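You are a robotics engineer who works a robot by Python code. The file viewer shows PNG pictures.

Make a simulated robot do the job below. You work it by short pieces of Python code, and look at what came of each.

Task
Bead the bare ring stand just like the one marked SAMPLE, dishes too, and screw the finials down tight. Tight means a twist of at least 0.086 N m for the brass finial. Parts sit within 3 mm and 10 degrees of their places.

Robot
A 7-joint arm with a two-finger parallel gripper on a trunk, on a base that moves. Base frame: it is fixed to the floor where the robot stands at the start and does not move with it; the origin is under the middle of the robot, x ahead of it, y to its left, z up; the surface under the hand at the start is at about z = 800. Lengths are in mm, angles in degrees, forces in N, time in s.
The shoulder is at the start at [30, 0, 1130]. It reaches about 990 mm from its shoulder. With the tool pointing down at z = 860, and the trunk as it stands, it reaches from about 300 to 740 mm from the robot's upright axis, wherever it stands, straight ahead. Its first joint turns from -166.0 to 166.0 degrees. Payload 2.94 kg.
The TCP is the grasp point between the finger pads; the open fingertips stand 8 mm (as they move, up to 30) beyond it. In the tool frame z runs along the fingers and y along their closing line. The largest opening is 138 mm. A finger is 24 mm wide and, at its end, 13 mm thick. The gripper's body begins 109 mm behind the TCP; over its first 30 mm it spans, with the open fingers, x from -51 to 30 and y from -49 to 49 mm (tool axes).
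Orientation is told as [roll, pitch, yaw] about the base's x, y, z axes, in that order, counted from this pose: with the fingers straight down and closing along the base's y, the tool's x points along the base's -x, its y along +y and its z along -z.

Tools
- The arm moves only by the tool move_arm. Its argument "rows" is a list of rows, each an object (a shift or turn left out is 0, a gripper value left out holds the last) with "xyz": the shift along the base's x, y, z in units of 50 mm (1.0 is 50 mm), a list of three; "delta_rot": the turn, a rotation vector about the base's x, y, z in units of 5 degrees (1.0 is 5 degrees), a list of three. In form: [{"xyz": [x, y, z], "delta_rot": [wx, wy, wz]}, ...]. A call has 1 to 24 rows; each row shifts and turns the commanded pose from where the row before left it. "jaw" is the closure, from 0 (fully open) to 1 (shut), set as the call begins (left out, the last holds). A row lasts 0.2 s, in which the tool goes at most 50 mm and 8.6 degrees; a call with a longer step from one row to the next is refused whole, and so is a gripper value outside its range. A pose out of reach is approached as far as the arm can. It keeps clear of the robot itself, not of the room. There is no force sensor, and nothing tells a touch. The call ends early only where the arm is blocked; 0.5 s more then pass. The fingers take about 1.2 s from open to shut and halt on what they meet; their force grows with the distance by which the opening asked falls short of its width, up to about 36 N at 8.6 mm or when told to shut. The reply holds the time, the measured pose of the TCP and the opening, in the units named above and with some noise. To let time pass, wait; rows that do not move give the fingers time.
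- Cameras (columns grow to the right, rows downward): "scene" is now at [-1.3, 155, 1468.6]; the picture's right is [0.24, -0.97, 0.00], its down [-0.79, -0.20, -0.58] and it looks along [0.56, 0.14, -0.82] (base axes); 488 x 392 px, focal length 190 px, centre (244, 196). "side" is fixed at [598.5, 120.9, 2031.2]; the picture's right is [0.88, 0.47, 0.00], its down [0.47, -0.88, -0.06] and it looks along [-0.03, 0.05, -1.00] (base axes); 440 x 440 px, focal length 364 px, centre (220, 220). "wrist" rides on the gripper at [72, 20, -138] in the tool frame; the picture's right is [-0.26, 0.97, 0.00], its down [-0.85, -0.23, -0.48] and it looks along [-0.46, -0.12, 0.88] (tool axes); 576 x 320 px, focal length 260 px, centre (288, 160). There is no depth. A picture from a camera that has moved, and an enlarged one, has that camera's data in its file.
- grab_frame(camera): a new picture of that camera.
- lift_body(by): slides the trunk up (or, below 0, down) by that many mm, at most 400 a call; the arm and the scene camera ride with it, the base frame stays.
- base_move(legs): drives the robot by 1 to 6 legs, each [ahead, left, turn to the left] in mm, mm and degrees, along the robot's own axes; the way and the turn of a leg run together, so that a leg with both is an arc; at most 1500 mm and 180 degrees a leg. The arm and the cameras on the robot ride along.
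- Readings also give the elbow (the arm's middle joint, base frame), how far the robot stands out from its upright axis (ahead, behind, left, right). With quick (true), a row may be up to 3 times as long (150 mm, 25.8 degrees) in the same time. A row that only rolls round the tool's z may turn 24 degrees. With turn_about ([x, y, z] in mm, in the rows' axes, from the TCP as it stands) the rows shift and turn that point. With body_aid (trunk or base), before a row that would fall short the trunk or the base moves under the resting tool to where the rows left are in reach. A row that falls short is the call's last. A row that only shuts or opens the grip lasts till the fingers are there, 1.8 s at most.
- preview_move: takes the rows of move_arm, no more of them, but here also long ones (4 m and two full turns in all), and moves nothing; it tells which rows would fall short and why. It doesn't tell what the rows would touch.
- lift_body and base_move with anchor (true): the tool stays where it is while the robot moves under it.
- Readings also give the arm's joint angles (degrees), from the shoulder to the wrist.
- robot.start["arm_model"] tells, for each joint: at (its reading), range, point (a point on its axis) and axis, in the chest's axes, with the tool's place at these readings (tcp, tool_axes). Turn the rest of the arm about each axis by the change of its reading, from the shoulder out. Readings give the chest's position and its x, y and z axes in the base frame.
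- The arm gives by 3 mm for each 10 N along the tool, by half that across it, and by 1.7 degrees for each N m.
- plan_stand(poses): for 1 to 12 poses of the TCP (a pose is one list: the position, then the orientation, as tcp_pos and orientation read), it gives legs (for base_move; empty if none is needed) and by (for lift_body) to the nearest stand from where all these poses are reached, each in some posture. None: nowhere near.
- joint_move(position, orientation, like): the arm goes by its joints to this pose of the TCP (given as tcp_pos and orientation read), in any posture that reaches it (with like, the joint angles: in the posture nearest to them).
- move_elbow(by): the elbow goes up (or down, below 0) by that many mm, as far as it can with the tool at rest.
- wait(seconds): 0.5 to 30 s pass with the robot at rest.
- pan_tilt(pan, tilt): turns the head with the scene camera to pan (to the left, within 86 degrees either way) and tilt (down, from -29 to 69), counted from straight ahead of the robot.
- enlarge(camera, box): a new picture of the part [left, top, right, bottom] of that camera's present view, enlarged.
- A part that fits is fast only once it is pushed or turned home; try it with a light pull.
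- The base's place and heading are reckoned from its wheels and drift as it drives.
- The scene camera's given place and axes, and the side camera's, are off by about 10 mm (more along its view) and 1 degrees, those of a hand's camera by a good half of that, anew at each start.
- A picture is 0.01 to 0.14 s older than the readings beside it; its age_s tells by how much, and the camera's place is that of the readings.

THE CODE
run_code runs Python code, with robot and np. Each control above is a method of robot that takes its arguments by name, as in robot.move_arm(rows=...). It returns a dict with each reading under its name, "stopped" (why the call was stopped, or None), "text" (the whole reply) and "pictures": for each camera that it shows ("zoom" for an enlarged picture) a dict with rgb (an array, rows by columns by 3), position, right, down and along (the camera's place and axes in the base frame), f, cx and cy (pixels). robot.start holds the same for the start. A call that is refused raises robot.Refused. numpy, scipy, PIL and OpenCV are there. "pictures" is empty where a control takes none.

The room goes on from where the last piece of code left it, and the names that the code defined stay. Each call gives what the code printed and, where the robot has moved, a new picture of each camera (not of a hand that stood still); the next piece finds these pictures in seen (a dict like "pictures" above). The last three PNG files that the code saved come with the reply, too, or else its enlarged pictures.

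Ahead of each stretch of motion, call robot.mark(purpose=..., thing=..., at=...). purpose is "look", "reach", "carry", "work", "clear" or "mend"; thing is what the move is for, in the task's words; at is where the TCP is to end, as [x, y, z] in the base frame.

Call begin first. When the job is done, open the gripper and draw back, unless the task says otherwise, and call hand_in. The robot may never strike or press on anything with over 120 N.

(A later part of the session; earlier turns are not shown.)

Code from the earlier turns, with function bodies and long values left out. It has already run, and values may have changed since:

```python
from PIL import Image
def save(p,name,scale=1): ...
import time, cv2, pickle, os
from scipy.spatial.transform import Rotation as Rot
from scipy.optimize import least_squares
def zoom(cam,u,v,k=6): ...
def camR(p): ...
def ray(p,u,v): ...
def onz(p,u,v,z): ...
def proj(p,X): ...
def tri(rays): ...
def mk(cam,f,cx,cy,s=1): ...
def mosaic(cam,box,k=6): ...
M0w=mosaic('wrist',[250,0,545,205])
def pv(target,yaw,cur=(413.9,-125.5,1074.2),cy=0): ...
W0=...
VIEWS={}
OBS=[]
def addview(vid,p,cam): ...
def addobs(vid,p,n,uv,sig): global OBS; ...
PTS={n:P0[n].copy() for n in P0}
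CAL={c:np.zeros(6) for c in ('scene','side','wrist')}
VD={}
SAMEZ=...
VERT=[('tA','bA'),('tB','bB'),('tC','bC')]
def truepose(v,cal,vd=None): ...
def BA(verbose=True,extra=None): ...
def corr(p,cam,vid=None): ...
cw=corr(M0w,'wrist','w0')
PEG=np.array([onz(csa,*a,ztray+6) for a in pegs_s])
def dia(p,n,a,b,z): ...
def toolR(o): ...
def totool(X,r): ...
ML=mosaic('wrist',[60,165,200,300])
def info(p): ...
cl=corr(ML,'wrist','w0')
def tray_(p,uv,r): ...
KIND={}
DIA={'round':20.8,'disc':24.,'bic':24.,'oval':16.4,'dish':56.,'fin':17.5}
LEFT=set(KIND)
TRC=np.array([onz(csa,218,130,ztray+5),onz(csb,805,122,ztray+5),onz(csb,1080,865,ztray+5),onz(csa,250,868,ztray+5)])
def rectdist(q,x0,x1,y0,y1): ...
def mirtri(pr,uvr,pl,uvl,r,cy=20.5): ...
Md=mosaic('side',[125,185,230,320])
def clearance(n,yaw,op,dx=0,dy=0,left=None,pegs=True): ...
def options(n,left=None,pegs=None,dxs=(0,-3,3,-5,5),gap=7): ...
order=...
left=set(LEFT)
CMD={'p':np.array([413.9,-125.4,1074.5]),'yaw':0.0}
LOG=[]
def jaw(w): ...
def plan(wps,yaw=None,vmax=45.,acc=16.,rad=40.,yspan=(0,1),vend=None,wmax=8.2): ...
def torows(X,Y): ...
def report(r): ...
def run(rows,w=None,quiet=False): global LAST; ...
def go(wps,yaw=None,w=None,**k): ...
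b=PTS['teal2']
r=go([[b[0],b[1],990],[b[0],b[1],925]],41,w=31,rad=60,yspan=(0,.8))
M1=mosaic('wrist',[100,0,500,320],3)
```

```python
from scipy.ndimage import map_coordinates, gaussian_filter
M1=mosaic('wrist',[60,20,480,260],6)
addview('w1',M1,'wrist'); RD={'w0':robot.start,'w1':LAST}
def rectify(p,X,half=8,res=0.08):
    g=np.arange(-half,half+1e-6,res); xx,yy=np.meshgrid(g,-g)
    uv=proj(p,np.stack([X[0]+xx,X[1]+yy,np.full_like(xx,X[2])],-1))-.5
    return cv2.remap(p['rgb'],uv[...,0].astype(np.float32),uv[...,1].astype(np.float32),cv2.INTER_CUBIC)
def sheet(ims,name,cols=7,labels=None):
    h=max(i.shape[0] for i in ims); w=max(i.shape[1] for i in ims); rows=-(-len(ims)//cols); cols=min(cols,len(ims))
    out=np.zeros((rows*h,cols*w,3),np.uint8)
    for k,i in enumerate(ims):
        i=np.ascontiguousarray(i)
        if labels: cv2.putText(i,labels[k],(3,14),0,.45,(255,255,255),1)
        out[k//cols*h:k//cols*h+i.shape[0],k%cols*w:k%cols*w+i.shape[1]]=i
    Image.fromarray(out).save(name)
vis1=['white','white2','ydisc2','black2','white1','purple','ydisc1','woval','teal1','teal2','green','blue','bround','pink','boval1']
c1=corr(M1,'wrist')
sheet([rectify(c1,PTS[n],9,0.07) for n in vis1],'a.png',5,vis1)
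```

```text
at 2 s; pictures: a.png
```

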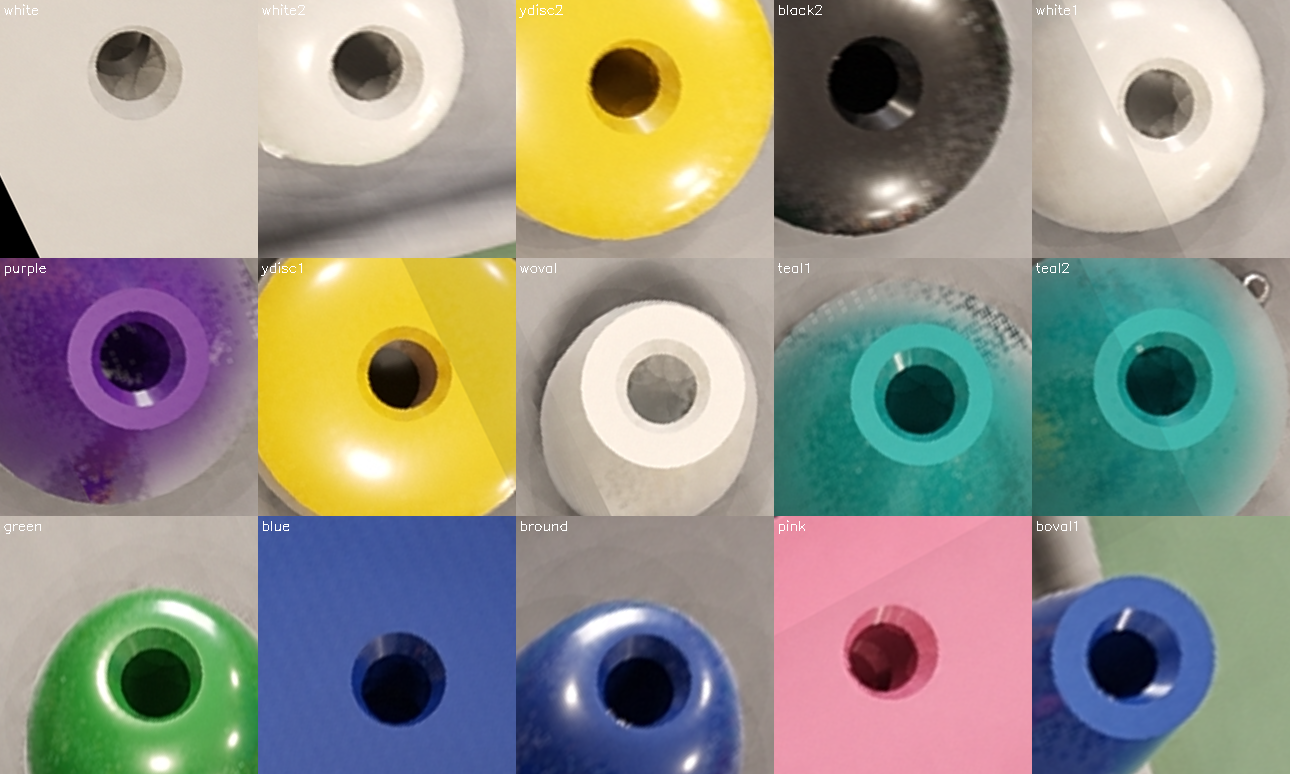

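```python
RTOP={'bic':4.95,'oval':5.85}
def findhole(p,X,kind,search=4.0,res=0.06,show=None,label=''):
    half=search+7; im=rectify(p,X,half,res); f=np.sqrt(im.astype(np.float32)+4)
    mmpx=np.linalg.norm(np.array(p['position'])-X)/p['f']
    f=cv2.GaussianBlur(f,(0,0),max(1.3,0.6*mmpx/res))
    gx=cv2.Sobel(f,cv2.CV_32F,1,0,ksize=3)/8; gy=-cv2.Sobel(f,cv2.CV_32F,0,1,ksize=3)/8
    d=X-np.array(p['position']); par=-d[:2]/abs(d[2])*0.9
    circ=[(3.32,np.zeros(2),1.),(2.45,par,1.)]+([(RTOP[kind],np.zeros(2),.8)] if kind in RTOP else [])
    n=im.shape[0]; th=np.linspace(0,2*np.pi,72,endpoint=False); S=np.zeros((n,n),np.float32)
    for t in th:
        c,s=np.cos(t),np.sin(t)
        gn=np.sqrt(((gx*c+gy*s)**2).sum(2)); gt=np.sqrt(((-gx*s+gy*c)**2).sum(2)); g=np.sqrt(np.maximum(gn-gt,0)+.01).astype(np.float32)
        for r,o,w in circ:
            Mx=np.float32([[1,0,(r*c+o[0])/res],[0,1,-(r*s+o[1])/res]])
            S+=w*cv2.warpAffine(g,Mx,(n,n),flags=cv2.INTER_LINEAR|cv2.WARP_INVERSE_MAP)
    c0=half/res; yy,xx=np.mgrid[:n,:n]; Sm=np.where(np.hypot(xx-c0,yy-c0)*res<=search,S,0)
    j,i=np.unravel_index(Sm.argmax(),S.shape)
    di=.5*(S[j,i-1]-S[j,i+1])/(S[j,i-1]-2*S[j,i]+S[j,i+1]-1e-9); dj=.5*(S[j-1,i]-S[j+1,i])/(S[j-1,i]-2*S[j,i]+S[j+1,i]-1e-9)
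    ci,cj=i+np.clip(di,-1,1),j+np.clip(dj,-1,1)
    Y=np.array([X[0]+(ci-c0)*res,X[1]-(cj-c0)*res,X[2]]); q=S[j,i]/np.median(S[Sm>0])
    if show is not None:
        v=im.copy()
        for r,o,w in circ:
            for t in th[::3]: cv2.circle(v,(int(round(ci+(r*np.cos(t)+o[0])/res)),int(round(cj-(r*np.sin(t)+o[1])/res))),1,(255,0,255) if kind!='x' else (0,255,0),-1)
        m=int(6.5/res); v=np.ascontiguousarray(v[j-m:j+m,i-m:i+m]); v=cv2.resize(v,(150,150),interpolation=cv2.INTER_AREA); cv2.putText(v,'%s %.1f'%(label,q),(2,12),0,.42,(0,0,0),2); cv2.putText(v,'%s %.1f'%(label,q),(2,12),0,.42,(255,255,255),1); show.append(v)
    return Y,proj(p,Y),q
sh=[]
for n in vis1:
    Y,uv,q=findhole(c1,PTS[n],KIND[n],5.5,show=sh,label=n); addobs('w1',M1,n,uv,.8)
cw=corr(M0w,'wrist','w0')
for n in W0:
    Y,uv,q=findhole(cw,PTS[n],KIND[n],1.5,show=sh,label=n); addobs('w0',M0w,n,uv,.7)
sheet(sh,'a.png',9)
sg=BA()
for n in ['teal2','black2','tA','tB','tC']: print(n,PTS[n],sg[n])
```

```text
rms 0.29933525090098345 worst [('d0', 'ybic', np.float64(1.2)), ('d0', 'black2', np.float64(1.1)), ('s0', 'purple', np.float64(1.0)), ('s0', 'ybic', np.float64(1.0))]
scene [  0.55   1.34 -17.99] [-0.66 -0.59  0.55] +- [2.66 3.57 4.28] [0.18 0.25 0.3 ]
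side [  5.85  -0.84 -28.62] [0.06 0.12 0.27] +- [4.59 4.79 6.15] [0.22 0.21 0.36]
wrist [ 2.74 -1.87  7.96] [-0.2   0.2   0.17] +- [1.41 2.43 4.6 ] [0.15 0.2  0.31]
teal2 [453.46  29.21 834.16] [1.67 1.78 5.45]
black2 [599.41 -82.5  825.33] [2.25 2.5  5.48]
tA [337.48 606.92 938.58] [3.92 3.73 5.36]
tB [364.93 531.78 968.46] [3.53 3.33 5.27]
tC [392.54 456.39 957.41] [3.15 2.99 5.27]
at 2 s; pictures: a.png
```

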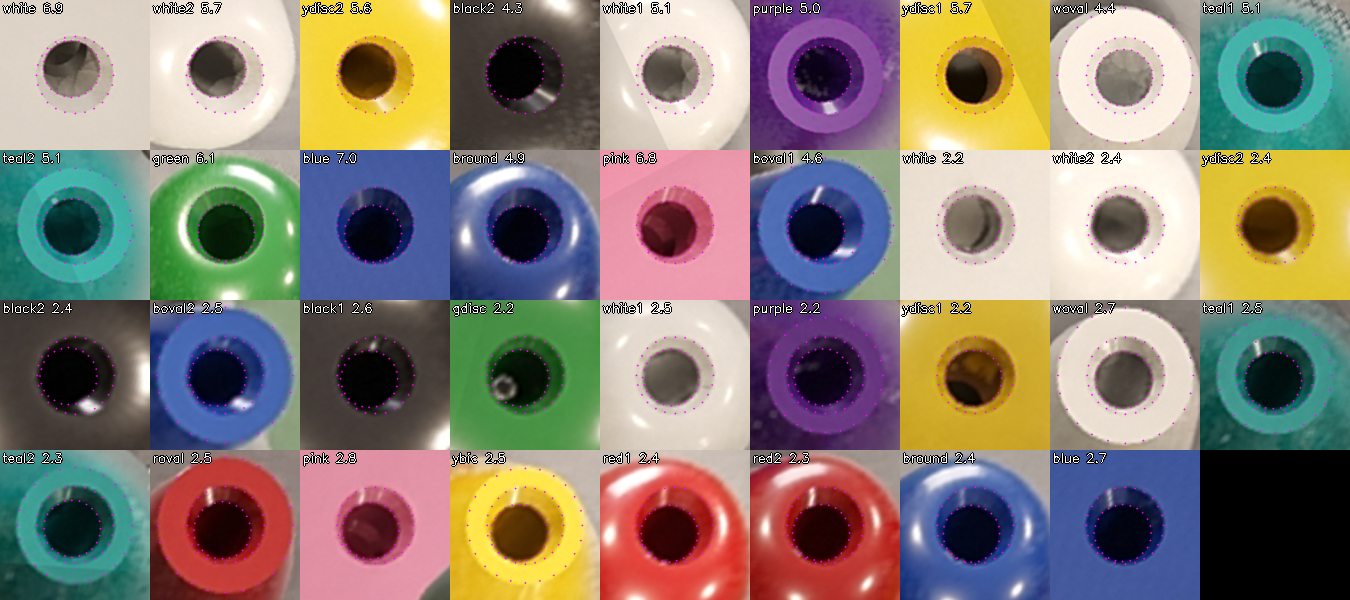

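```python
for v in ('w0','w1'):
    r=RD[v]; Rt=toolR(r['orientation']); print(totool(VIEWS[v]['pos'],r)); print(np.round(Rt.T@VIEWS[v]['R'],4).tolist())
def crop(p,u,v,w,h,s=1):
    q=dict(p); l=int(u-w/2);t=int(v-h/2); l=max(l,0);t=max(t,0); im=p['rgb'][t:t+h,l:l+w]
    if s!=1: im=cv2.resize(im,None,fx=s,fy=s,interpolation=cv2.INTER_CUBIC)
    q.update(rgb=im,f=p['f']*s,cx=(p['cx']-l)*s,cy=(p['cy']-t)*s); return q
F1=crop(M1,1350,870,800,600,1.5); save(F1,'a.png')
```

```text
[  71.99   21.02 -139.49]
[[-0.2619, -0.8501, -0.4568], [0.9651, -0.2292, -0.1267], [0.003, -0.4741, 0.8805]]
[  72.77   20.38 -137.56]
[[-0.265, -0.8466, -0.4616], [0.9643, -0.2324, -0.1273], [0.0005, -0.4788, 0.8779]]
at 2 s; pictures: a.png
```

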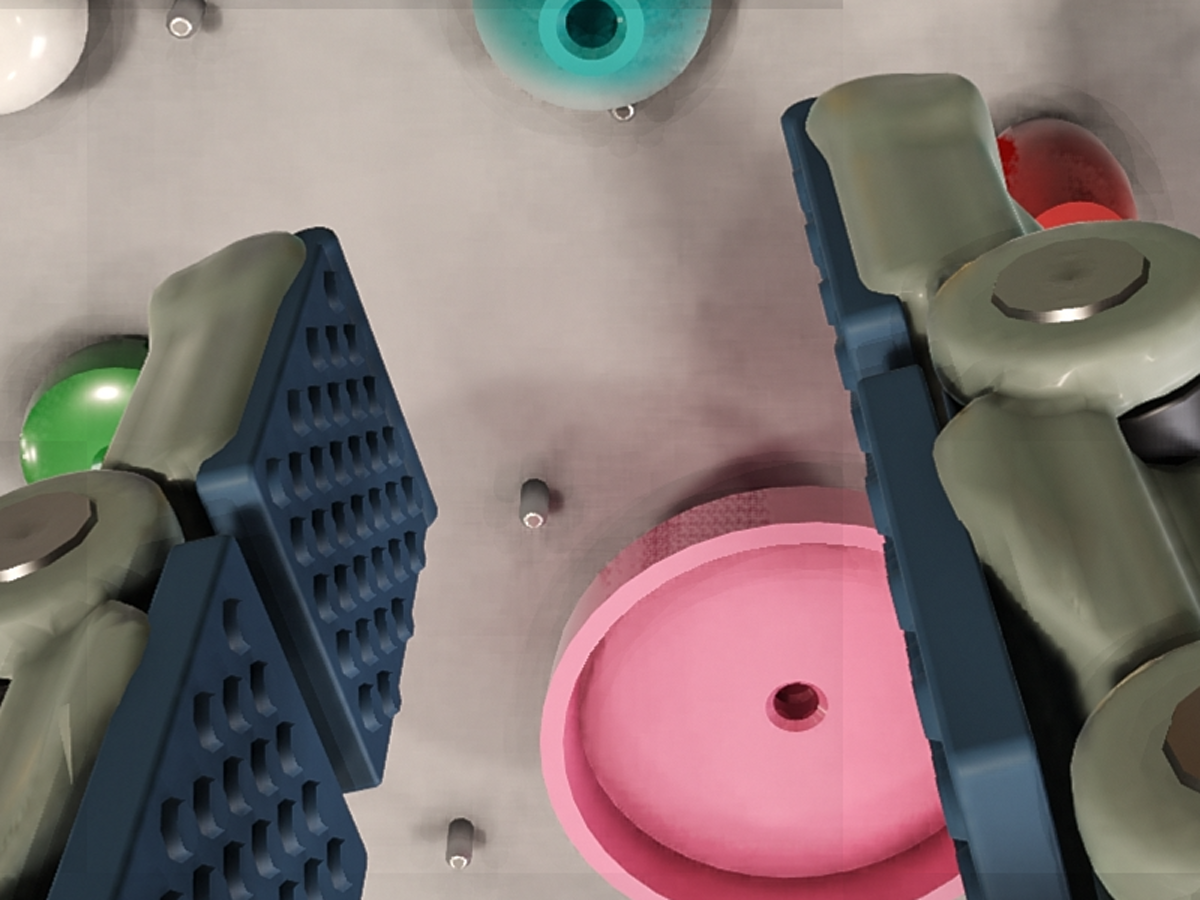

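```python
NOMP=np.array([72.3,20.3,-138.3]); al=np.array([-0.459,-0.127,0.8793]); al/=np.linalg.norm(al); rt=np.cross(al,[0,0,-1.]); rt/=np.linalg.norm(rt); rt*=np.sign(rt[1]); NOMR=np.array([rt,np.cross(al,rt),al]).T; print(NOMR)
RAW={}
def fuse(p,r,cp,cyaw,wc=(0.3,0.45,0.25)):
    R1=toolR([0,0,cyaw]); R2=toolR(r['orientation']); R3=Rot.from_matrix(camR(p)).as_matrix()@NOMR.T
    Rt=Rot.from_matrix(np.array([R1,R2,R3])).mean(weights=wc).as_matrix()
    pt=wc[0]*np.array(cp)+wc[1]*np.array(r['tcp_pos'])+wc[2]*(np.array(p['position'])-Rt@NOMP)
    return pt,Rt
def addw(vid,p,r=None,cp=None,cyaw=None):
    r=r or LAST; cp=CMD['p'].copy() if cp is None else cp; cyaw=CMD['yaw'] if cyaw is None else cyaw
    pt,Rt=fuse(p,r,cp,cyaw); VIEWS[vid]=dict(cam='wrist',pos=pt+Rt@NOMP,R=Rt@NOMR)
    RAW[vid]=dict(cp=np.array(cp),cyaw=cyaw,tcp=np.array(r['tcp_pos']),ori=np.array(r['orientation']),cpos=np.array(p['position']),cR=camR(p),w=r['width'])
addw('w0',M0w,robot.start,[413.9,-125.4,1074.5],0); addw('w1',M1)
def vp(p,vid):
    pos,R=truepose(VIEWS[vid],CAL[VIEWS[vid]['cam']],VD.get(vid)); q=dict(p); q.update(position=pos,right=R[:,0],down=R[:,1],along=R[:,2]); return q
def tp(p,cal=None):
    pos,R=truepose(dict(pos=NOMP,R=NOMR),CAL['wrist'] if cal is None else cal); q=dict(p); q.update(position=pos,right=R[:,0],down=R[:,1],along=R[:,2]); return q
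def nrm(p,uv): return np.array([(uv[0]-p['cx'])/p['f'],(uv[1]-p['cy'])/p['f']])
# finger features: name -> list of (sx, sy, normalised uv); prior half x, half y
FF={'tip138':([(1,1,nrm(M0w,(958,694))),(-1,1,nrm(M0w,(970,942))),(1,-1,nrm(ML,(621,80))),(-1,-1,nrm(ML,(734,266)))],(12,.3),(69,.5)),
    'top138':([(1,1,nrm(M0w,(1178,850))),(-1,1,nrm(M0w,(1172,1135))),(1,-1,nrm(ML,(432,312))),(-1,-1,nrm(ML,(584,517)))],(11.7,.5),(70,1.5)),
    'kn138':([(1,1,nrm(M0w,(1420,818))),(1,-1,nrm(ML,(253,367)))],(12.5,2),(83,5)),
    'tip31':([(1,1,nrm(F1,(783,107))),(1,-1,nrm(F1,(331,228))),(-1,-1,nrm(F1,(438,518)))],(12,.3),(16.0,.6))}
FP={'tip138':np.array([12,69,-8.]),'top138':np.array([12,70,-41.]),'kn138':np.array([12.5,83,-44.]),'tip31':np.array([12,16,25.])}
SIGV=(0.4,np.radians(0.09))
def BA(verbose=True):
    names=sorted({o[1] for o in OBS}); vids=sorted({o[0] for o in OBS}); cams=list(CAL); fk=list(FF)
    ni={n:i for i,n in enumerate(names)}; vi={v:i for i,v in enumerate(vids)}
    sca=np.array([1,1,1,1e-3,1e-3,1e-3]); nv=len(vids); npn=len(names)
    x0=np.concatenate([np.concatenate([CAL[c]/sca for c in cams]),np.concatenate([VD.get(v,np.zeros(6))/sca for v in vids]),np.concatenate([PTS[n] for n in names]),np.concatenate([FP[k] for k in fk])])
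    ov=np.array([vi[o[0]] for o in OBS]); op=np.array([ni[o[1]] for o in OBS]); ou=np.array([o[2:4] for o in OBS]); os_=np.array([o[4] for o in OBS])
    vc=np.array([cams.index(VIEWS[v]['cam']) for v in vids]); VR=np.array([VIEWS[v]['R'] for v in vids]); VP=np.array([VIEWS[v]['pos'] for v in vids])
    pri=np.array([[8,8,25]+[np.radians(.8)]*3,[8,8,30]+[np.radians(.8)]*3,[4,4,9]+[np.radians(.5)]*3])
    X0=np.array([PTS[n] for n in names])
    def unpack(x): return x[:18].reshape(3,6)*sca,x[18:18+6*nv].reshape(-1,6)*sca,x[18+6*nv:18+6*nv+3*npn].reshape(-1,3),x[18+6*nv+3*npn:].reshape(-1,3)
    def res(x,parts=False):
        c,d,X,F=unpack(x)
        R=Rot.from_rotvec(d[:,3:]).as_matrix()@VR@Rot.from_rotvec(c[vc,3:]).as_matrix(); P=VP+np.einsum('vij,vj->vi',VR,c[vc,:3])+d[:,:3]
        q=np.einsum('oi,oij->oj',X[op]-P[ov],R[ov]); e=(q[:,:2]/q[:,2:]-ou)/os_[:,None]
        if parts: return e
        e=e/(1+(e**2).sum(1,keepdims=True)/9)**.25
        dd=d.copy(); dd[:,:3]+=np.cross(d[:,3:],-(VR@(NOMR.T@NOMP)))*(vc==2)[:,None]
        r=[e.ravel(),(c/pri).ravel(),(dd/np.array([SIGV[0]]*3+[SIGV[1]]*3)).ravel(),((X-X0)/200).ravel()]
        for g in SAMEZ:
            ii=[ni[n] for n in g if n in ni]
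            if len(ii)>1: r.append((X[ii,2]-X[ii,2].mean())/0.05)
        for a,b in VERT:
            if a in ni and b in ni: r.append((X[ni[a],:2]-X[ni[b],:2])/0.1)
        cp_,cR_=truepose(dict(pos=NOMP,R=NOMR),c[2])
        for k,f in zip(fk,F):
            ob,px,py=FF[k]; r.append([(f[0]-px[0])/px[1],(f[1]-py[0])/py[1]])
            for sx,sy,u in ob:
                q=(f*[sx,sy,1]-cp_)@cR_; r.append((q[:2]/q[2]-u)/(0.25/q[2]))
        return np.concatenate(r)
    s=least_squares(res,x0,method='lm')
    c,d,X,F=unpack(s.x)
    for i,k in enumerate(cams): CAL[k]=c[i]
    for v in vids: VD[v]=d[vi[v]]
    for n in names: PTS[n]=X[ni[n]]
    for k,f in zip(fk,F): FP[k]=f
    cov=np.linalg.inv(s.jac.T@s.jac); cs,ds,Xs,Fs=unpack(np.sqrt(np.diag(cov)))
    e=res(s.x,True); en=np.linalg.norm(e,axis=1)
    if verbose:
        print('rms %.2f'%np.sqrt((e**2).mean()),'worst',[(OBS[i][0],OBS[i][1],round(float(en[i]),1)) for i in np.argsort(-en)[:4]])
        for i,k in enumerate(cams):
            if verbose==2 or k=='wrist': print(k,c[i,:3],np.degrees(c[i,3:]),'+-',cs[i,:3],np.degrees(cs[i,3:]))
        print('cam in tool',tp({})['position'])
    return {n:Xs[ni[n]] for n in names}
sg=BA(2); print(FP)
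for n in ['teal2','black2','white1','woval','pink','tA','tB','tC','bC']: print(n,PTS[n],sg[n])
print({v:(VD[v][:3],np.degrees(VD[v][3:])) for v in VD})
```

```text
[[-0.27 -0.85 -0.46]
 [ 0.96 -0.23 -0.13]
 [-0.   -0.48  0.88]]
rms 0.29 worst [('d0', 'ybic', 1.1), ('s0', 'ybic', 1.1), ('s0', 'purple', 1.0), ('d0', 'black2', 1.0)]
scene [  2.7   -0.55 -21.28] [-0.6  -0.58  0.66] +- [2.14 3.74 5.05] [0.18 0.17 0.13]
side [  4.86   1.25 -32.65] [0.07 0.13 0.4 ] +- [4.35 4.4  6.73] [0.22 0.22 0.17]
wrist [ 0.84 -0.85  4.19] [-0.31  0.23  0.18] +- [0.35 2.7  5.01] [0.12 0.12 0.06]
cam in tool [  70.87   20.78 -134.21]
{'tip138': array([12.01, 68.91, -8.31]), 'top138': array([ 11.8 ,  70.36, -40.33]), 'kn138': array([ 12.74,  82.95, -44.11]), 'tip31': array([12.09, 15.93, 12.36])}
teal2 [453.46  27.14 838.64] [0.72 0.54 5.83]
black2 [599.01 -84.73 829.82] [1.17 0.54 5.84]
white1 [482.19 -28.52 837.24] [0.8  0.44 5.83]
woval [405.89  45.1  841.48] [0.63 0.58 5.84]
pink [513.55  80.73 845.73] [0.91 0.75 5.82]
tA [338.85 604.89 943.04] [1.43 2.86 5.92]
tB [366.14 529.68 972.88] [1.31 2.5  5.87]
tC [393.57 454.25 961.82] [1.21 2.16 5.86]
bC [393.58 454.25 836.26] [1.21 2.16 6.01]
{'d0': (array([0.01, 0.  , 0.01]), array([ 0.  , -0.  , -0.01])), 's0': (array([-0.  , -0.01,  0.01]), array([ 0.01,  0.01, -0.  ])), 'w0': (array([ 0.12,  0.04, -0.01]), array([-0.02,  0.01,  0.04])), 'w1': (array([-0.15, -0.1 , -0.03]), array([ 0.05,  0.  , -0.05]))}
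at 2 s; pictures: none, as the robot has not moved
```

```python
b=PTS['teal2']
robot.mark(purpose='reach',thing='teal bead',at=[b[0],b[1],837.])
go([[b[0],b[1],905],[b[0],b[1],862]],rad=15)
def fingermask(w):
    # boxes (tool frame) that the fingers fill, for a visibility test
    tz=tipz(w); B=[]
    for s in (1,-1):
        B.append((-13,13,s*w/2,s*(w/2+14),tz-30,tz)); B.append((-15,15,s*w/2,s*(w/2+24),tz-95,tz-25)); B.append((-15,15,s*5,s*(w/2+24),-125,tz-85))
    return B
def tipz(w): return 12.4+(np.sqrt(70**2-(max(w,0)/2-14)**2)-np.sqrt(70**2-1.5**2))*0.78
def visible(vid,X,w,margin=4):
    v=VIEWS[vid]; Rt=v['R']@NOMR.T; pt=v['pos']-Rt@NOMP; Xt=(X-pt)@Rt; c=tp({})['position']
    Ls=c+np.linspace(0,1,120)[:,None]*(Xt-c); m=margin*np.linspace(0,1,120)
    for x0,x1,y0,y1,z0,z1 in fingermask(w):
        ya,yb=min(y0,y1),max(y0,y1)
        if np.any((Ls[:,0]>x0-m)&(Ls[:,0]<x1+m)&(Ls[:,1]>ya-m)&(Ls[:,1]<yb+m)&(Ls[:,2]>z0)&(Ls[:,2]<z1+m)): return False
    return True
NV=[2]
def patch(vid,X,k=6):
    base=LAST['pictures']['wrist']; u,v=proj(vp(base,vid),X)
    if not(10<u<566 and 10<v<310): return None
    return zoom('wrist',u,v,k)
def trayview(names=None,maxn=10,search=3.0,name='a.png'):
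    vid='w%d'%NV[0]; NV[0]+=1; base=LAST['pictures']['wrist']; addw(vid,base); sh=[]; c=vp(base,vid)
    cand=[]
    for n in (names or sorted(LEFT)):
        if KIND[n]=='fin': continue
        d=PTS[n]-c['position']; u,v=proj(c,PTS[n])
        if d@c['along']>50 and 12<u<564 and 12<v<308 and -d[2]/np.linalg.norm(d)>.68 and visible(vid,PTS[n],LAST['width']): cand.append((np.hypot(u-288,v-140),n))
    for _,n in sorted(cand)[:maxn]:
        z=patch(vid,PTS[n])
        Y,uv,q=findhole(vp(z,vid),PTS[n],KIND[n],search,show=sh,label=n)
        if q>2.6: addobs(vid,z,n,uv,.8)
    if sh and name: sheet(sh,name,10)
    return vid
vid=trayview(maxn=12); sg=BA(); print(FP)
for n in ['teal2','black2','white1','woval','pink']: print(n,PTS[n])
F2=mosaic('wrist',[210,95,370,215]); save(F2,'b.png')
```

```text
t 3.6 cmd [453.46  27.14 862.  ] 41.0 err [-0.26  0.06  1.1 ] ori [0.1, -0.1, 41.1] w 31.5 j7 -34.0 stop None
Traceback (most recent call last):
  File "code19", line 37, in <module>
    vid=trayview(maxn=12); sg=BA(); print(FP)
  File "code19", line 25, in trayview
    vid='w%d'%NV[0]; NV[0]+=1; base=LAST['pictures']['wrist']; addw(vid,base); sh=[]; c=vp(base,vid)
                                    ~~~~~~~~~~~~~~~~^^^^^^^^^
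KeyError: 'wrist'
at 4 s; pictures: scene, wrist, side
```

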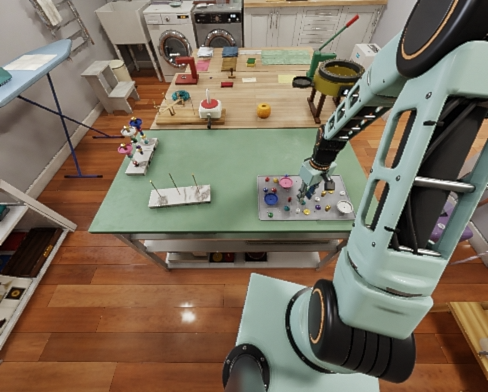

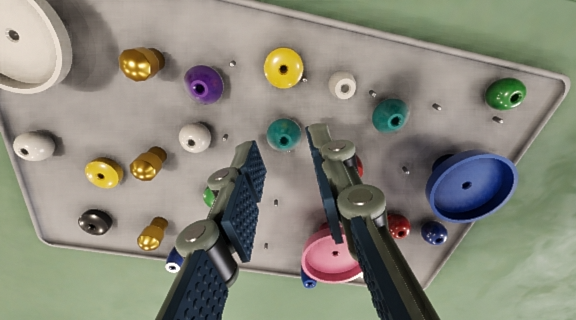

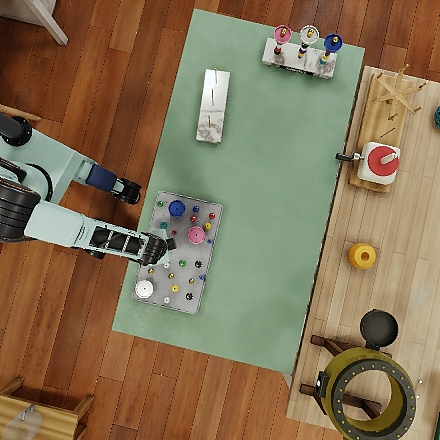

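```python
Md2=mosaic('side',[125,185,230,320]); 
sheet([Md['rgb'],Md2['rgb']],'a.png',2)
z=zoom('scene',295,192,5); save(z,'b.png',2)
```

```text
at 4 s; pictures: a.png, b.png
```

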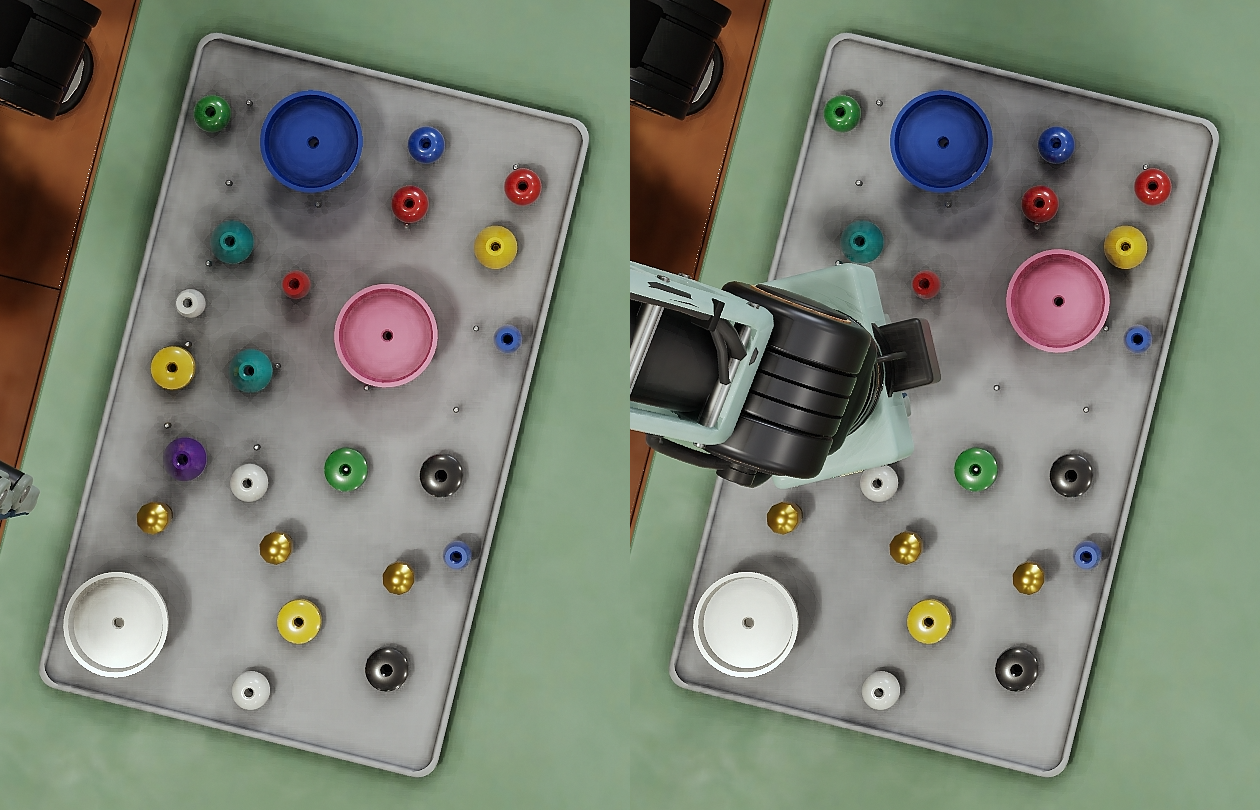

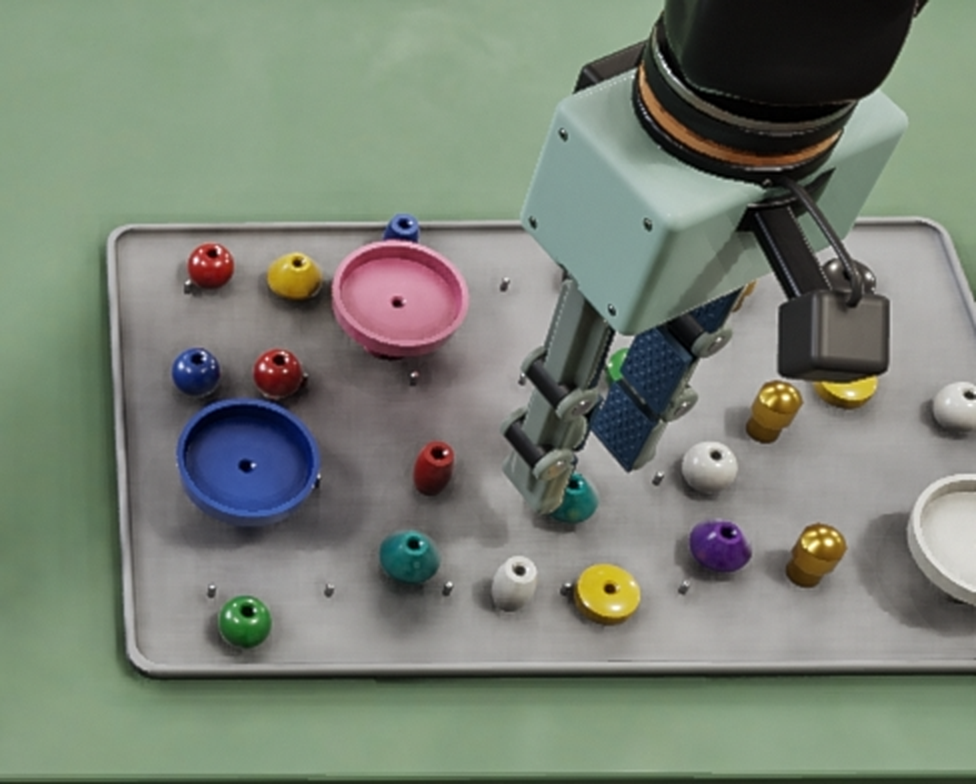

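```python
def retire(n):
    global OBS
    k=n+'_%d'%len([m for m in PTS if m.startswith(n+'_')]); PTS[k]=PTS[n].copy()
    OBS=[(o[0],k)+o[2:] if o[1]==n else o for o in OBS]
    for g in SAMEZ:
        if n in g: g.append(k)
retire('pink')
Y,uv,q=findhole(vp(Md2,'d0'),onz(vp(Md2,'d0'),429,301,PTS['pink'][2]),'dish',2); print(Y,q); PTS['pink']=Y
def wristnow(): return robot.grab_frame(camera='wrist')['pictures']['wrist']
def patch(c,X,k=6):
    u,v=proj(c,X)
    if not(10<u<566 and 10<v<310): return None
    return zoom('wrist',u,v,k)
def trayview(names=None,maxn=10,search=3.0,name='a.png'):
    vid='w%d'%NV[0]; NV[0]+=1; base=wristnow(); addw(vid,base); sh=[]; c=vp(base,vid)
    cand=[]
    for n in (names or sorted(LEFT)):
        if KIND[n]=='fin': continue
        d=PTS[n]-c['position']; u,v=proj(c,PTS[n])
        if d@c['along']>50 and 12<u<564 and 12<v<308 and -d[2]/np.linalg.norm(d)>.68 and visible(vid,PTS[n],LAST['width']): cand.append((np.hypot(u-288,v-140),n))
    for _,n in sorted(cand)[:maxn]:
        z=patch(c,PTS[n])
        Y,uv,q=findhole(vp(z,vid),PTS[n],KIND[n],search,show=sh,label=n)
        if q>2.6: addobs(vid,z,n,uv,.8)
    if sh and name: sheet(sh,name,10)
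    return vid
vid=trayview(maxn=12); sg=BA(); print(FP, vid, VD[vid][:3],np.degrees(VD[vid][3:]))
for n in ['teal2','black2','white1','woval','pink']: print(n,PTS[n])
F2=mosaic('wrist',[210,95,370,215]); save(F2,'b.png')
```

```text
[524.39 108.11 845.73] 1.9131973
rms 0.35 worst [('w3', 'woval', 1.2), ('d0', 'ybic', 1.1), ('w1', 'ydisc1', 1.1), ('s0', 'purple', 1.1)]
wrist [ 0.87 -0.69  4.01] [-0.3   0.22  0.17] +- [0.3  2.7  5.01] [0.11 0.1  0.06]
cam in tool [  70.81   20.79 -134.44]
{'tip138': array([12.01, 68.89, -8.56]), 'top138': array([ 11.8 ,  70.34, -40.58]), 'kn138': array([ 12.74,  82.92, -44.37]), 'tip31': array([12.09, 15.92, 12.12])} w3 [ 0.28  0.26 -0.02] [ 0.04  0.   -0.07]
teal2 [453.06  26.76 839.29]
black2 [598.45 -84.84 830.46]
white1 [481.83 -28.79 837.91]
woval [405.46  44.67 842.15]
pink [524.39 108.11 845.73]
at 4 s; pictures: a.png, b.png
```

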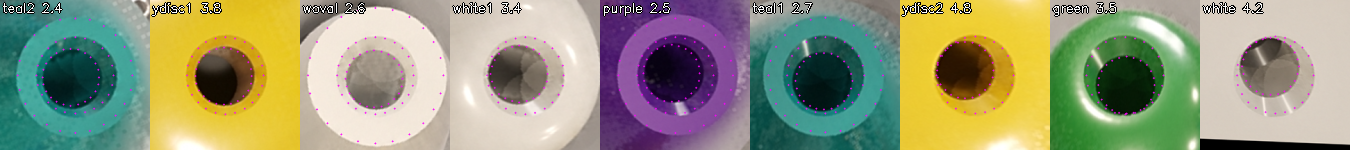

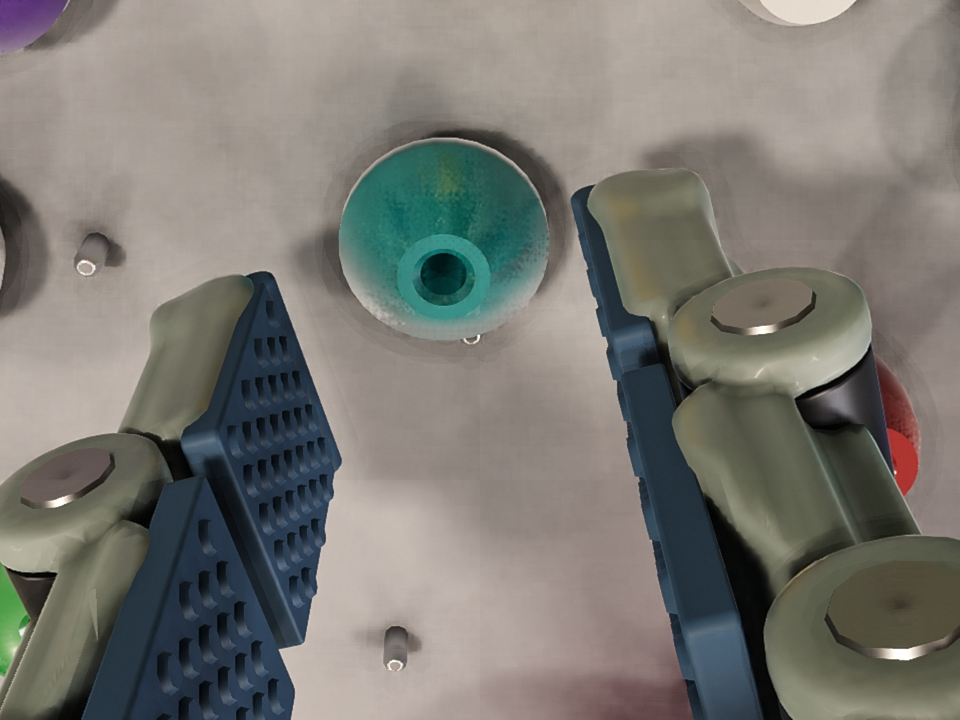

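```python
def trayview(names=None,maxn=10,search=3.0,name='a.png',vid=None):
    base=wristnow()
    if vid is None: vid='w%d'%NV[0]; NV[0]+=1; addw(vid,base)
    sh=[]; c=vp(base,vid); cand=[]
    for n in (names or sorted(LEFT)):
        if KIND[n]=='fin': continue
        d=PTS[n]-c['position']; u,v=proj(c,PTS[n])
        if d@c['along']>50 and 12<u<564 and 12<v<308 and -d[2]/np.linalg.norm(d)>.68 and (names or visible(vid,PTS[n],LAST['width'])): cand.append((np.hypot(u-288,v-140),n))
    for _,n in sorted(cand)[:maxn]:
        z=patch(c,PTS[n])
        Y,uv,q=findhole(vp(z,vid),PTS[n],KIND[n],search,show=sh,label=n)
        if q>2.05: addobs(vid,z,n,uv,.8)
        else: print('weak',n,q)
    if sh and name: sheet(sh,name,10)
    return vid
trayview(['teal2','purple'],vid=vid,name=None); BA(False)
def toolpose(vid):
    v=VIEWS[vid]; d=VD.get(vid,np.zeros(6)); Rt=Rot.from_rotvec(d[3:]).as_matrix()@v['R']@NOMR.T; return v['pos']+d[:3]-Rt@NOMP,Rt
print(PTS['teal2'],toolpose(vid)[0])
def grip(w): return run([{'xyz':[0,0,0]}],w)
b=PTS['teal2']; ztray=PTS['black1'][2]-11.05
go([[b[0],b[1],ztray+5+12.2]],vmax=20,acc=10)
grip(20)
F3=mosaic('wrist',[230,110,350,215]); save(F3,'b.png')
vid=trayview(maxn=8)
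```

```text
[453.03  26.81 839.1 ] [453.91  27.98 862.86]
t 4.5 cmd [453.03  26.81 836.57] 41.0 err [-0.03  1.39  0.73] ori [0.2, -0.1, 41.1] w 31.5 j7 -33.8 stop None
t 5.3 cmd [453.03  26.81 836.57] 41.0 err [-0.13  1.49  0.63] ori [-0.3, -0.1, 41.0] w 23.8 j7 -33.1 stop None
at 5 s; pictures: scene, wrist, side, b.png, a.png
```

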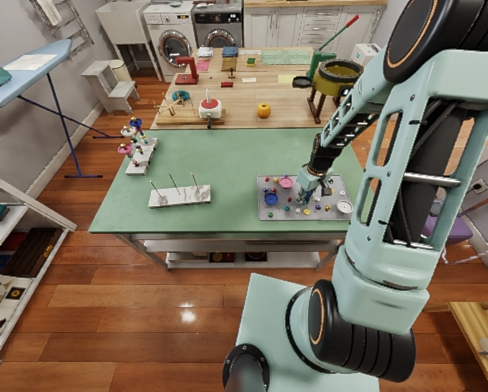

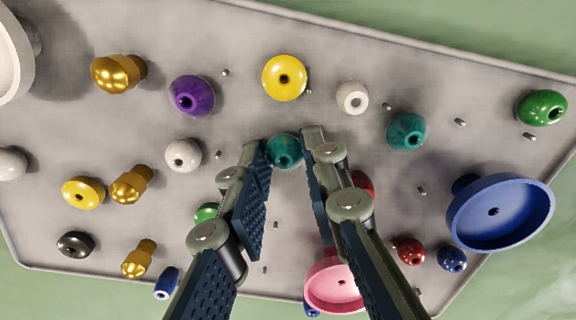

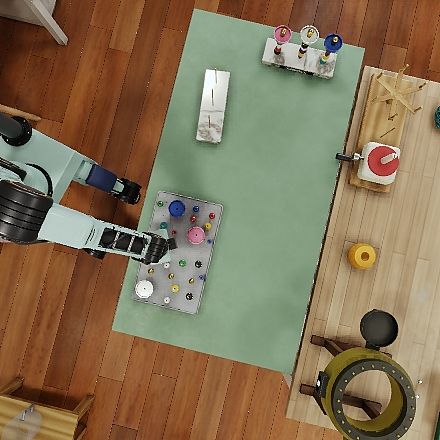

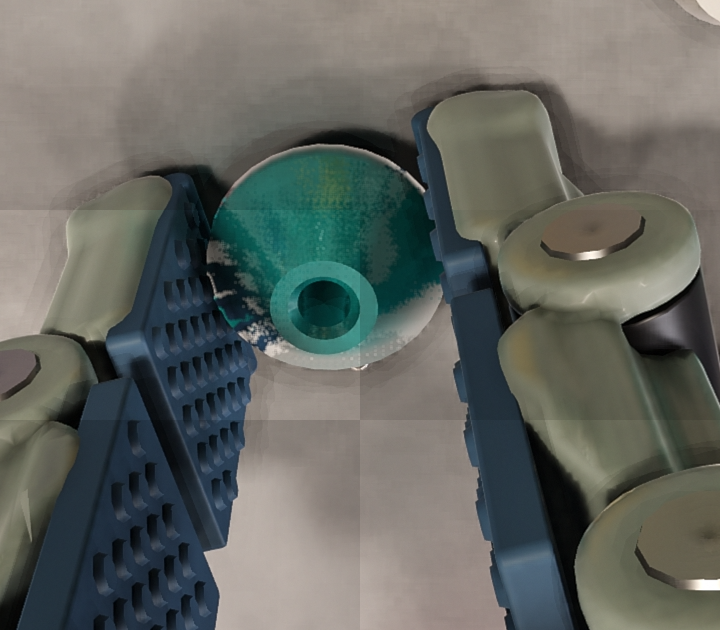

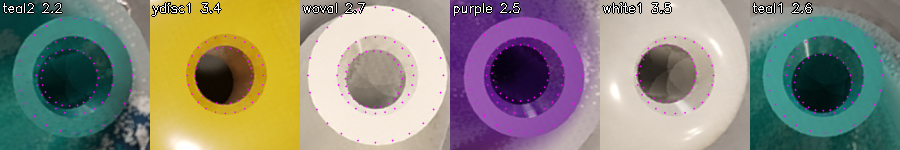

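```python
def fuse(p,r,cp,cyaw,wc=(0.1,0.65,0.25)):
    R1=toolR([0,0,cyaw]); R2=toolR(r['orientation']); R3=Rot.from_matrix(camR(p)).as_matrix()@NOMR.T
    Rt=Rot.from_matrix(np.array([R1,R2,R3])).mean(weights=(0.2,0.5,0.3)).as_matrix()
    pt=wc[0]*np.array(cp)+wc[1]*np.array(r['tcp_pos'])+wc[2]*(np.array(p['position'])-Rt@NOMP)
    return pt,Rt
def refuse_all():
    for v,a in RAW.items():
        p=dict(position=a['cpos'],right=a['cR'][:,0],down=a['cR'][:,1],along=a['cR'][:,2])
        pt,Rt=fuse(p,dict(orientation=a['ori'],tcp_pos=a['tcp']),a['cp'],a['cyaw']); VIEWS[v]=dict(cam='wrist',pos=pt+Rt@NOMP,R=Rt@NOMR)
refuse_all()
OBS=[o for o in OBS if not(o[0]==vid and o[1]=='teal2')]
BA()
for v,a in RAW.items():
    pt,Rt=toolpose(v); print(v,'cmd',a['cp']-pt,'tcp',a['tcp']-pt,'cam',a['cpos']-Rt@NOMP-pt,'ori',a['ori'],Rot.from_matrix(Rt@np.diag([-1,1,-1])).as_euler('xyz',degrees=True))
Y,uv,q=findhole(vp(F3,vid),PTS['teal2'],'bic',2); pt,Rt=toolpose(vid); HELD=dict(n='teal2',top=(Y-pt)@Rt); print(Y,PTS['teal2'],HELD)
LEFT.discard('teal2')
t=PTS['tC']; b=CMD['p'].copy()
robot.mark(purpose='carry',thing='teal bead',at=[t[0],t[1],900.])
go([[b[0],b[1],930],[t[0]+8,t[1]-170,1040],[t[0],t[1]-55,1035]],30,rad=[50,80],yspan=(.15,.9))
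M=mosaic('wrist',[130,0,490,240],3); save(M,'a.png')
```

```text
rms 0.38 worst [('w1', 'ydisc1', 1.4), ('w1', 'woval', 1.4), ('d0', 'ybic', 1.1), ('s0', 'purple', 1.1)]
wrist [ 0.82 -0.96  4.38] [-0.29  0.24  0.17] +- [0.29 2.69 4.99] [0.1  0.09 0.06]
cam in tool [  70.89   20.76 -133.99]
w0 cmd [-0.15 -0.2   0.06] tcp [-0.15 -0.3  -0.24] cam [0.02 0.43 0.87] ori [ 0.1 -0.1 -0.1] [ 0.01 -0.01  0.09]
w1 cmd [0.26 0.12 0.04] tcp [ 0.59  0.21 -0.06] cam [ 0.3  -0.05 -0.75] ori [ 0.2 -0.1 41.1] [ 0.17 -0.13 41.1 ]
w3 cmd [-0.39 -1.06 -1.09] tcp [-0.65 -1.    0.01] cam [0.64 1.21 0.35] ori [ 0.1 -0.1 41.1] [ 0.16 -0.16 41.06]
w4 cmd [-0.3  -0.65 -0.57] tcp [-0.43  0.83  0.06] cam [ 1.   -0.17  0.81] ori [-0.3 -0.1 41. ] [-0.26 -0.04 41.08]
[453.16  26.91 839.06] [452.8   26.96 839.06] {'n': 'teal2', 'top': array([ 0.5 , -0.32, -1.92])}
t 8.5 cmd [ 392.75  397.95 1035.  ] 30.0 err [-0.25  0.15  0.3 ] ori [-0.1, 0.1, 30.1] w 23.8 j7 22.8 stop None
at 9 s; pictures: scene, wrist, side, a.png
```

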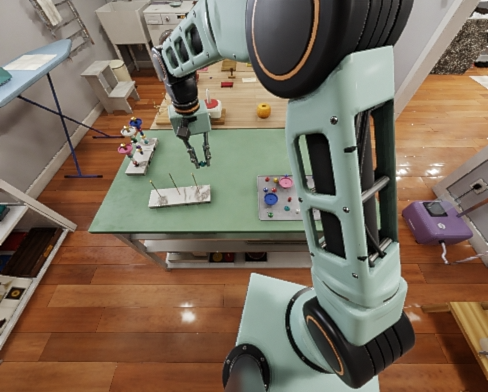

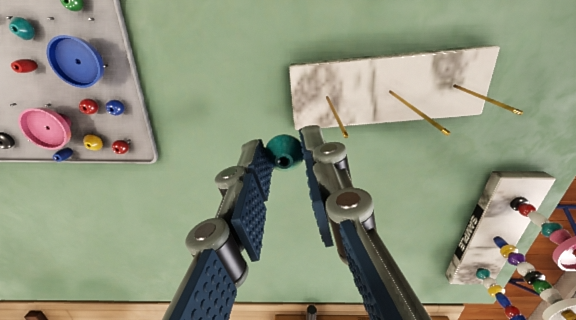

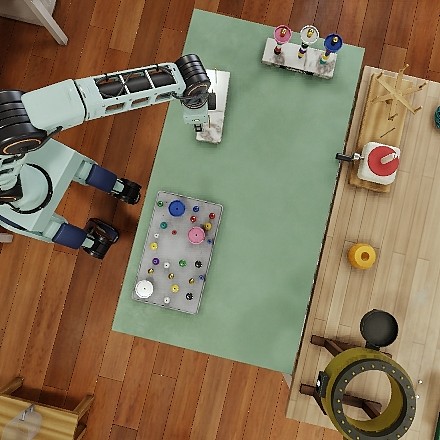

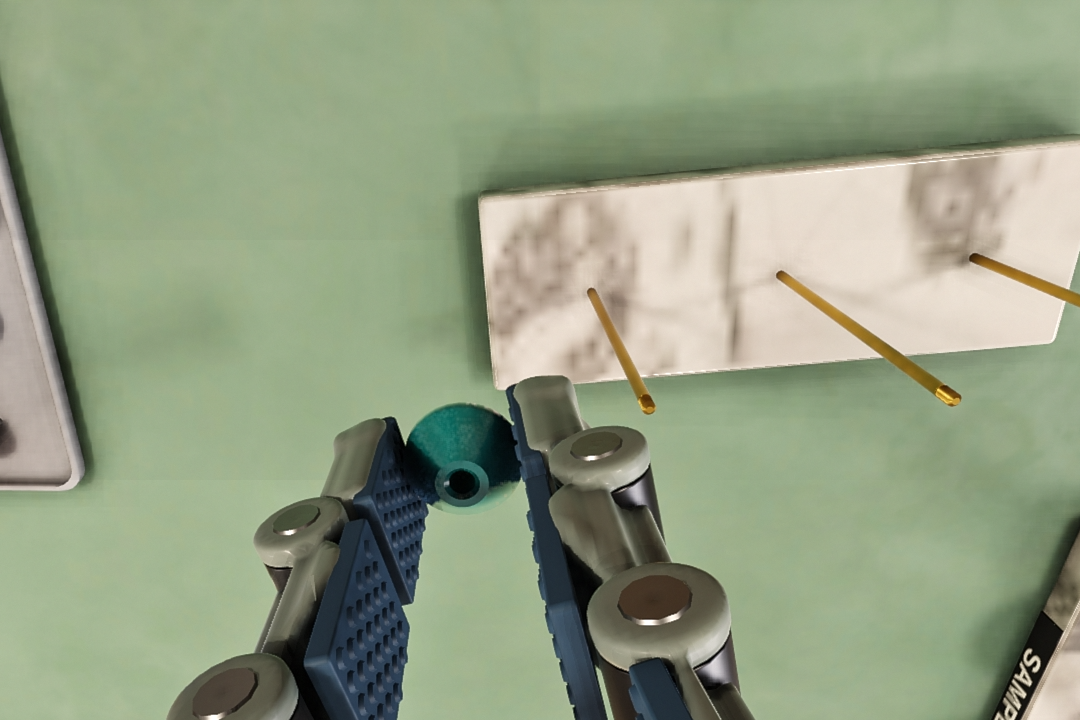

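```python
vid='w%d'%NV[0]; NV[0]+=1; base=wristnow(); addw(vid,base); c=vp(base,vid); ZS={}
ims=[]
for n in ['tC','tB','tA','bC','bB','bA']:
    z=patch(c,PTS[n]); u,v=proj(vp(z,vid),PTS[n]); ZS[n]=crop(z,u,v,120,120,3.5); im=ZS[n]['rgb'].copy(); uu=proj(vp(ZS[n],vid),PTS[n]); cv2.circle(im,(int(uu[0]),int(uu[1])),2,(255,0,0),-1); ims.append(im)
sheet(ims,'a.png',3)
Mst=mosaic('wrist',[280,35,535,150],6); save(Mst,'b.png')
```

```text
at 9 s; pictures: a.png, b.png
```

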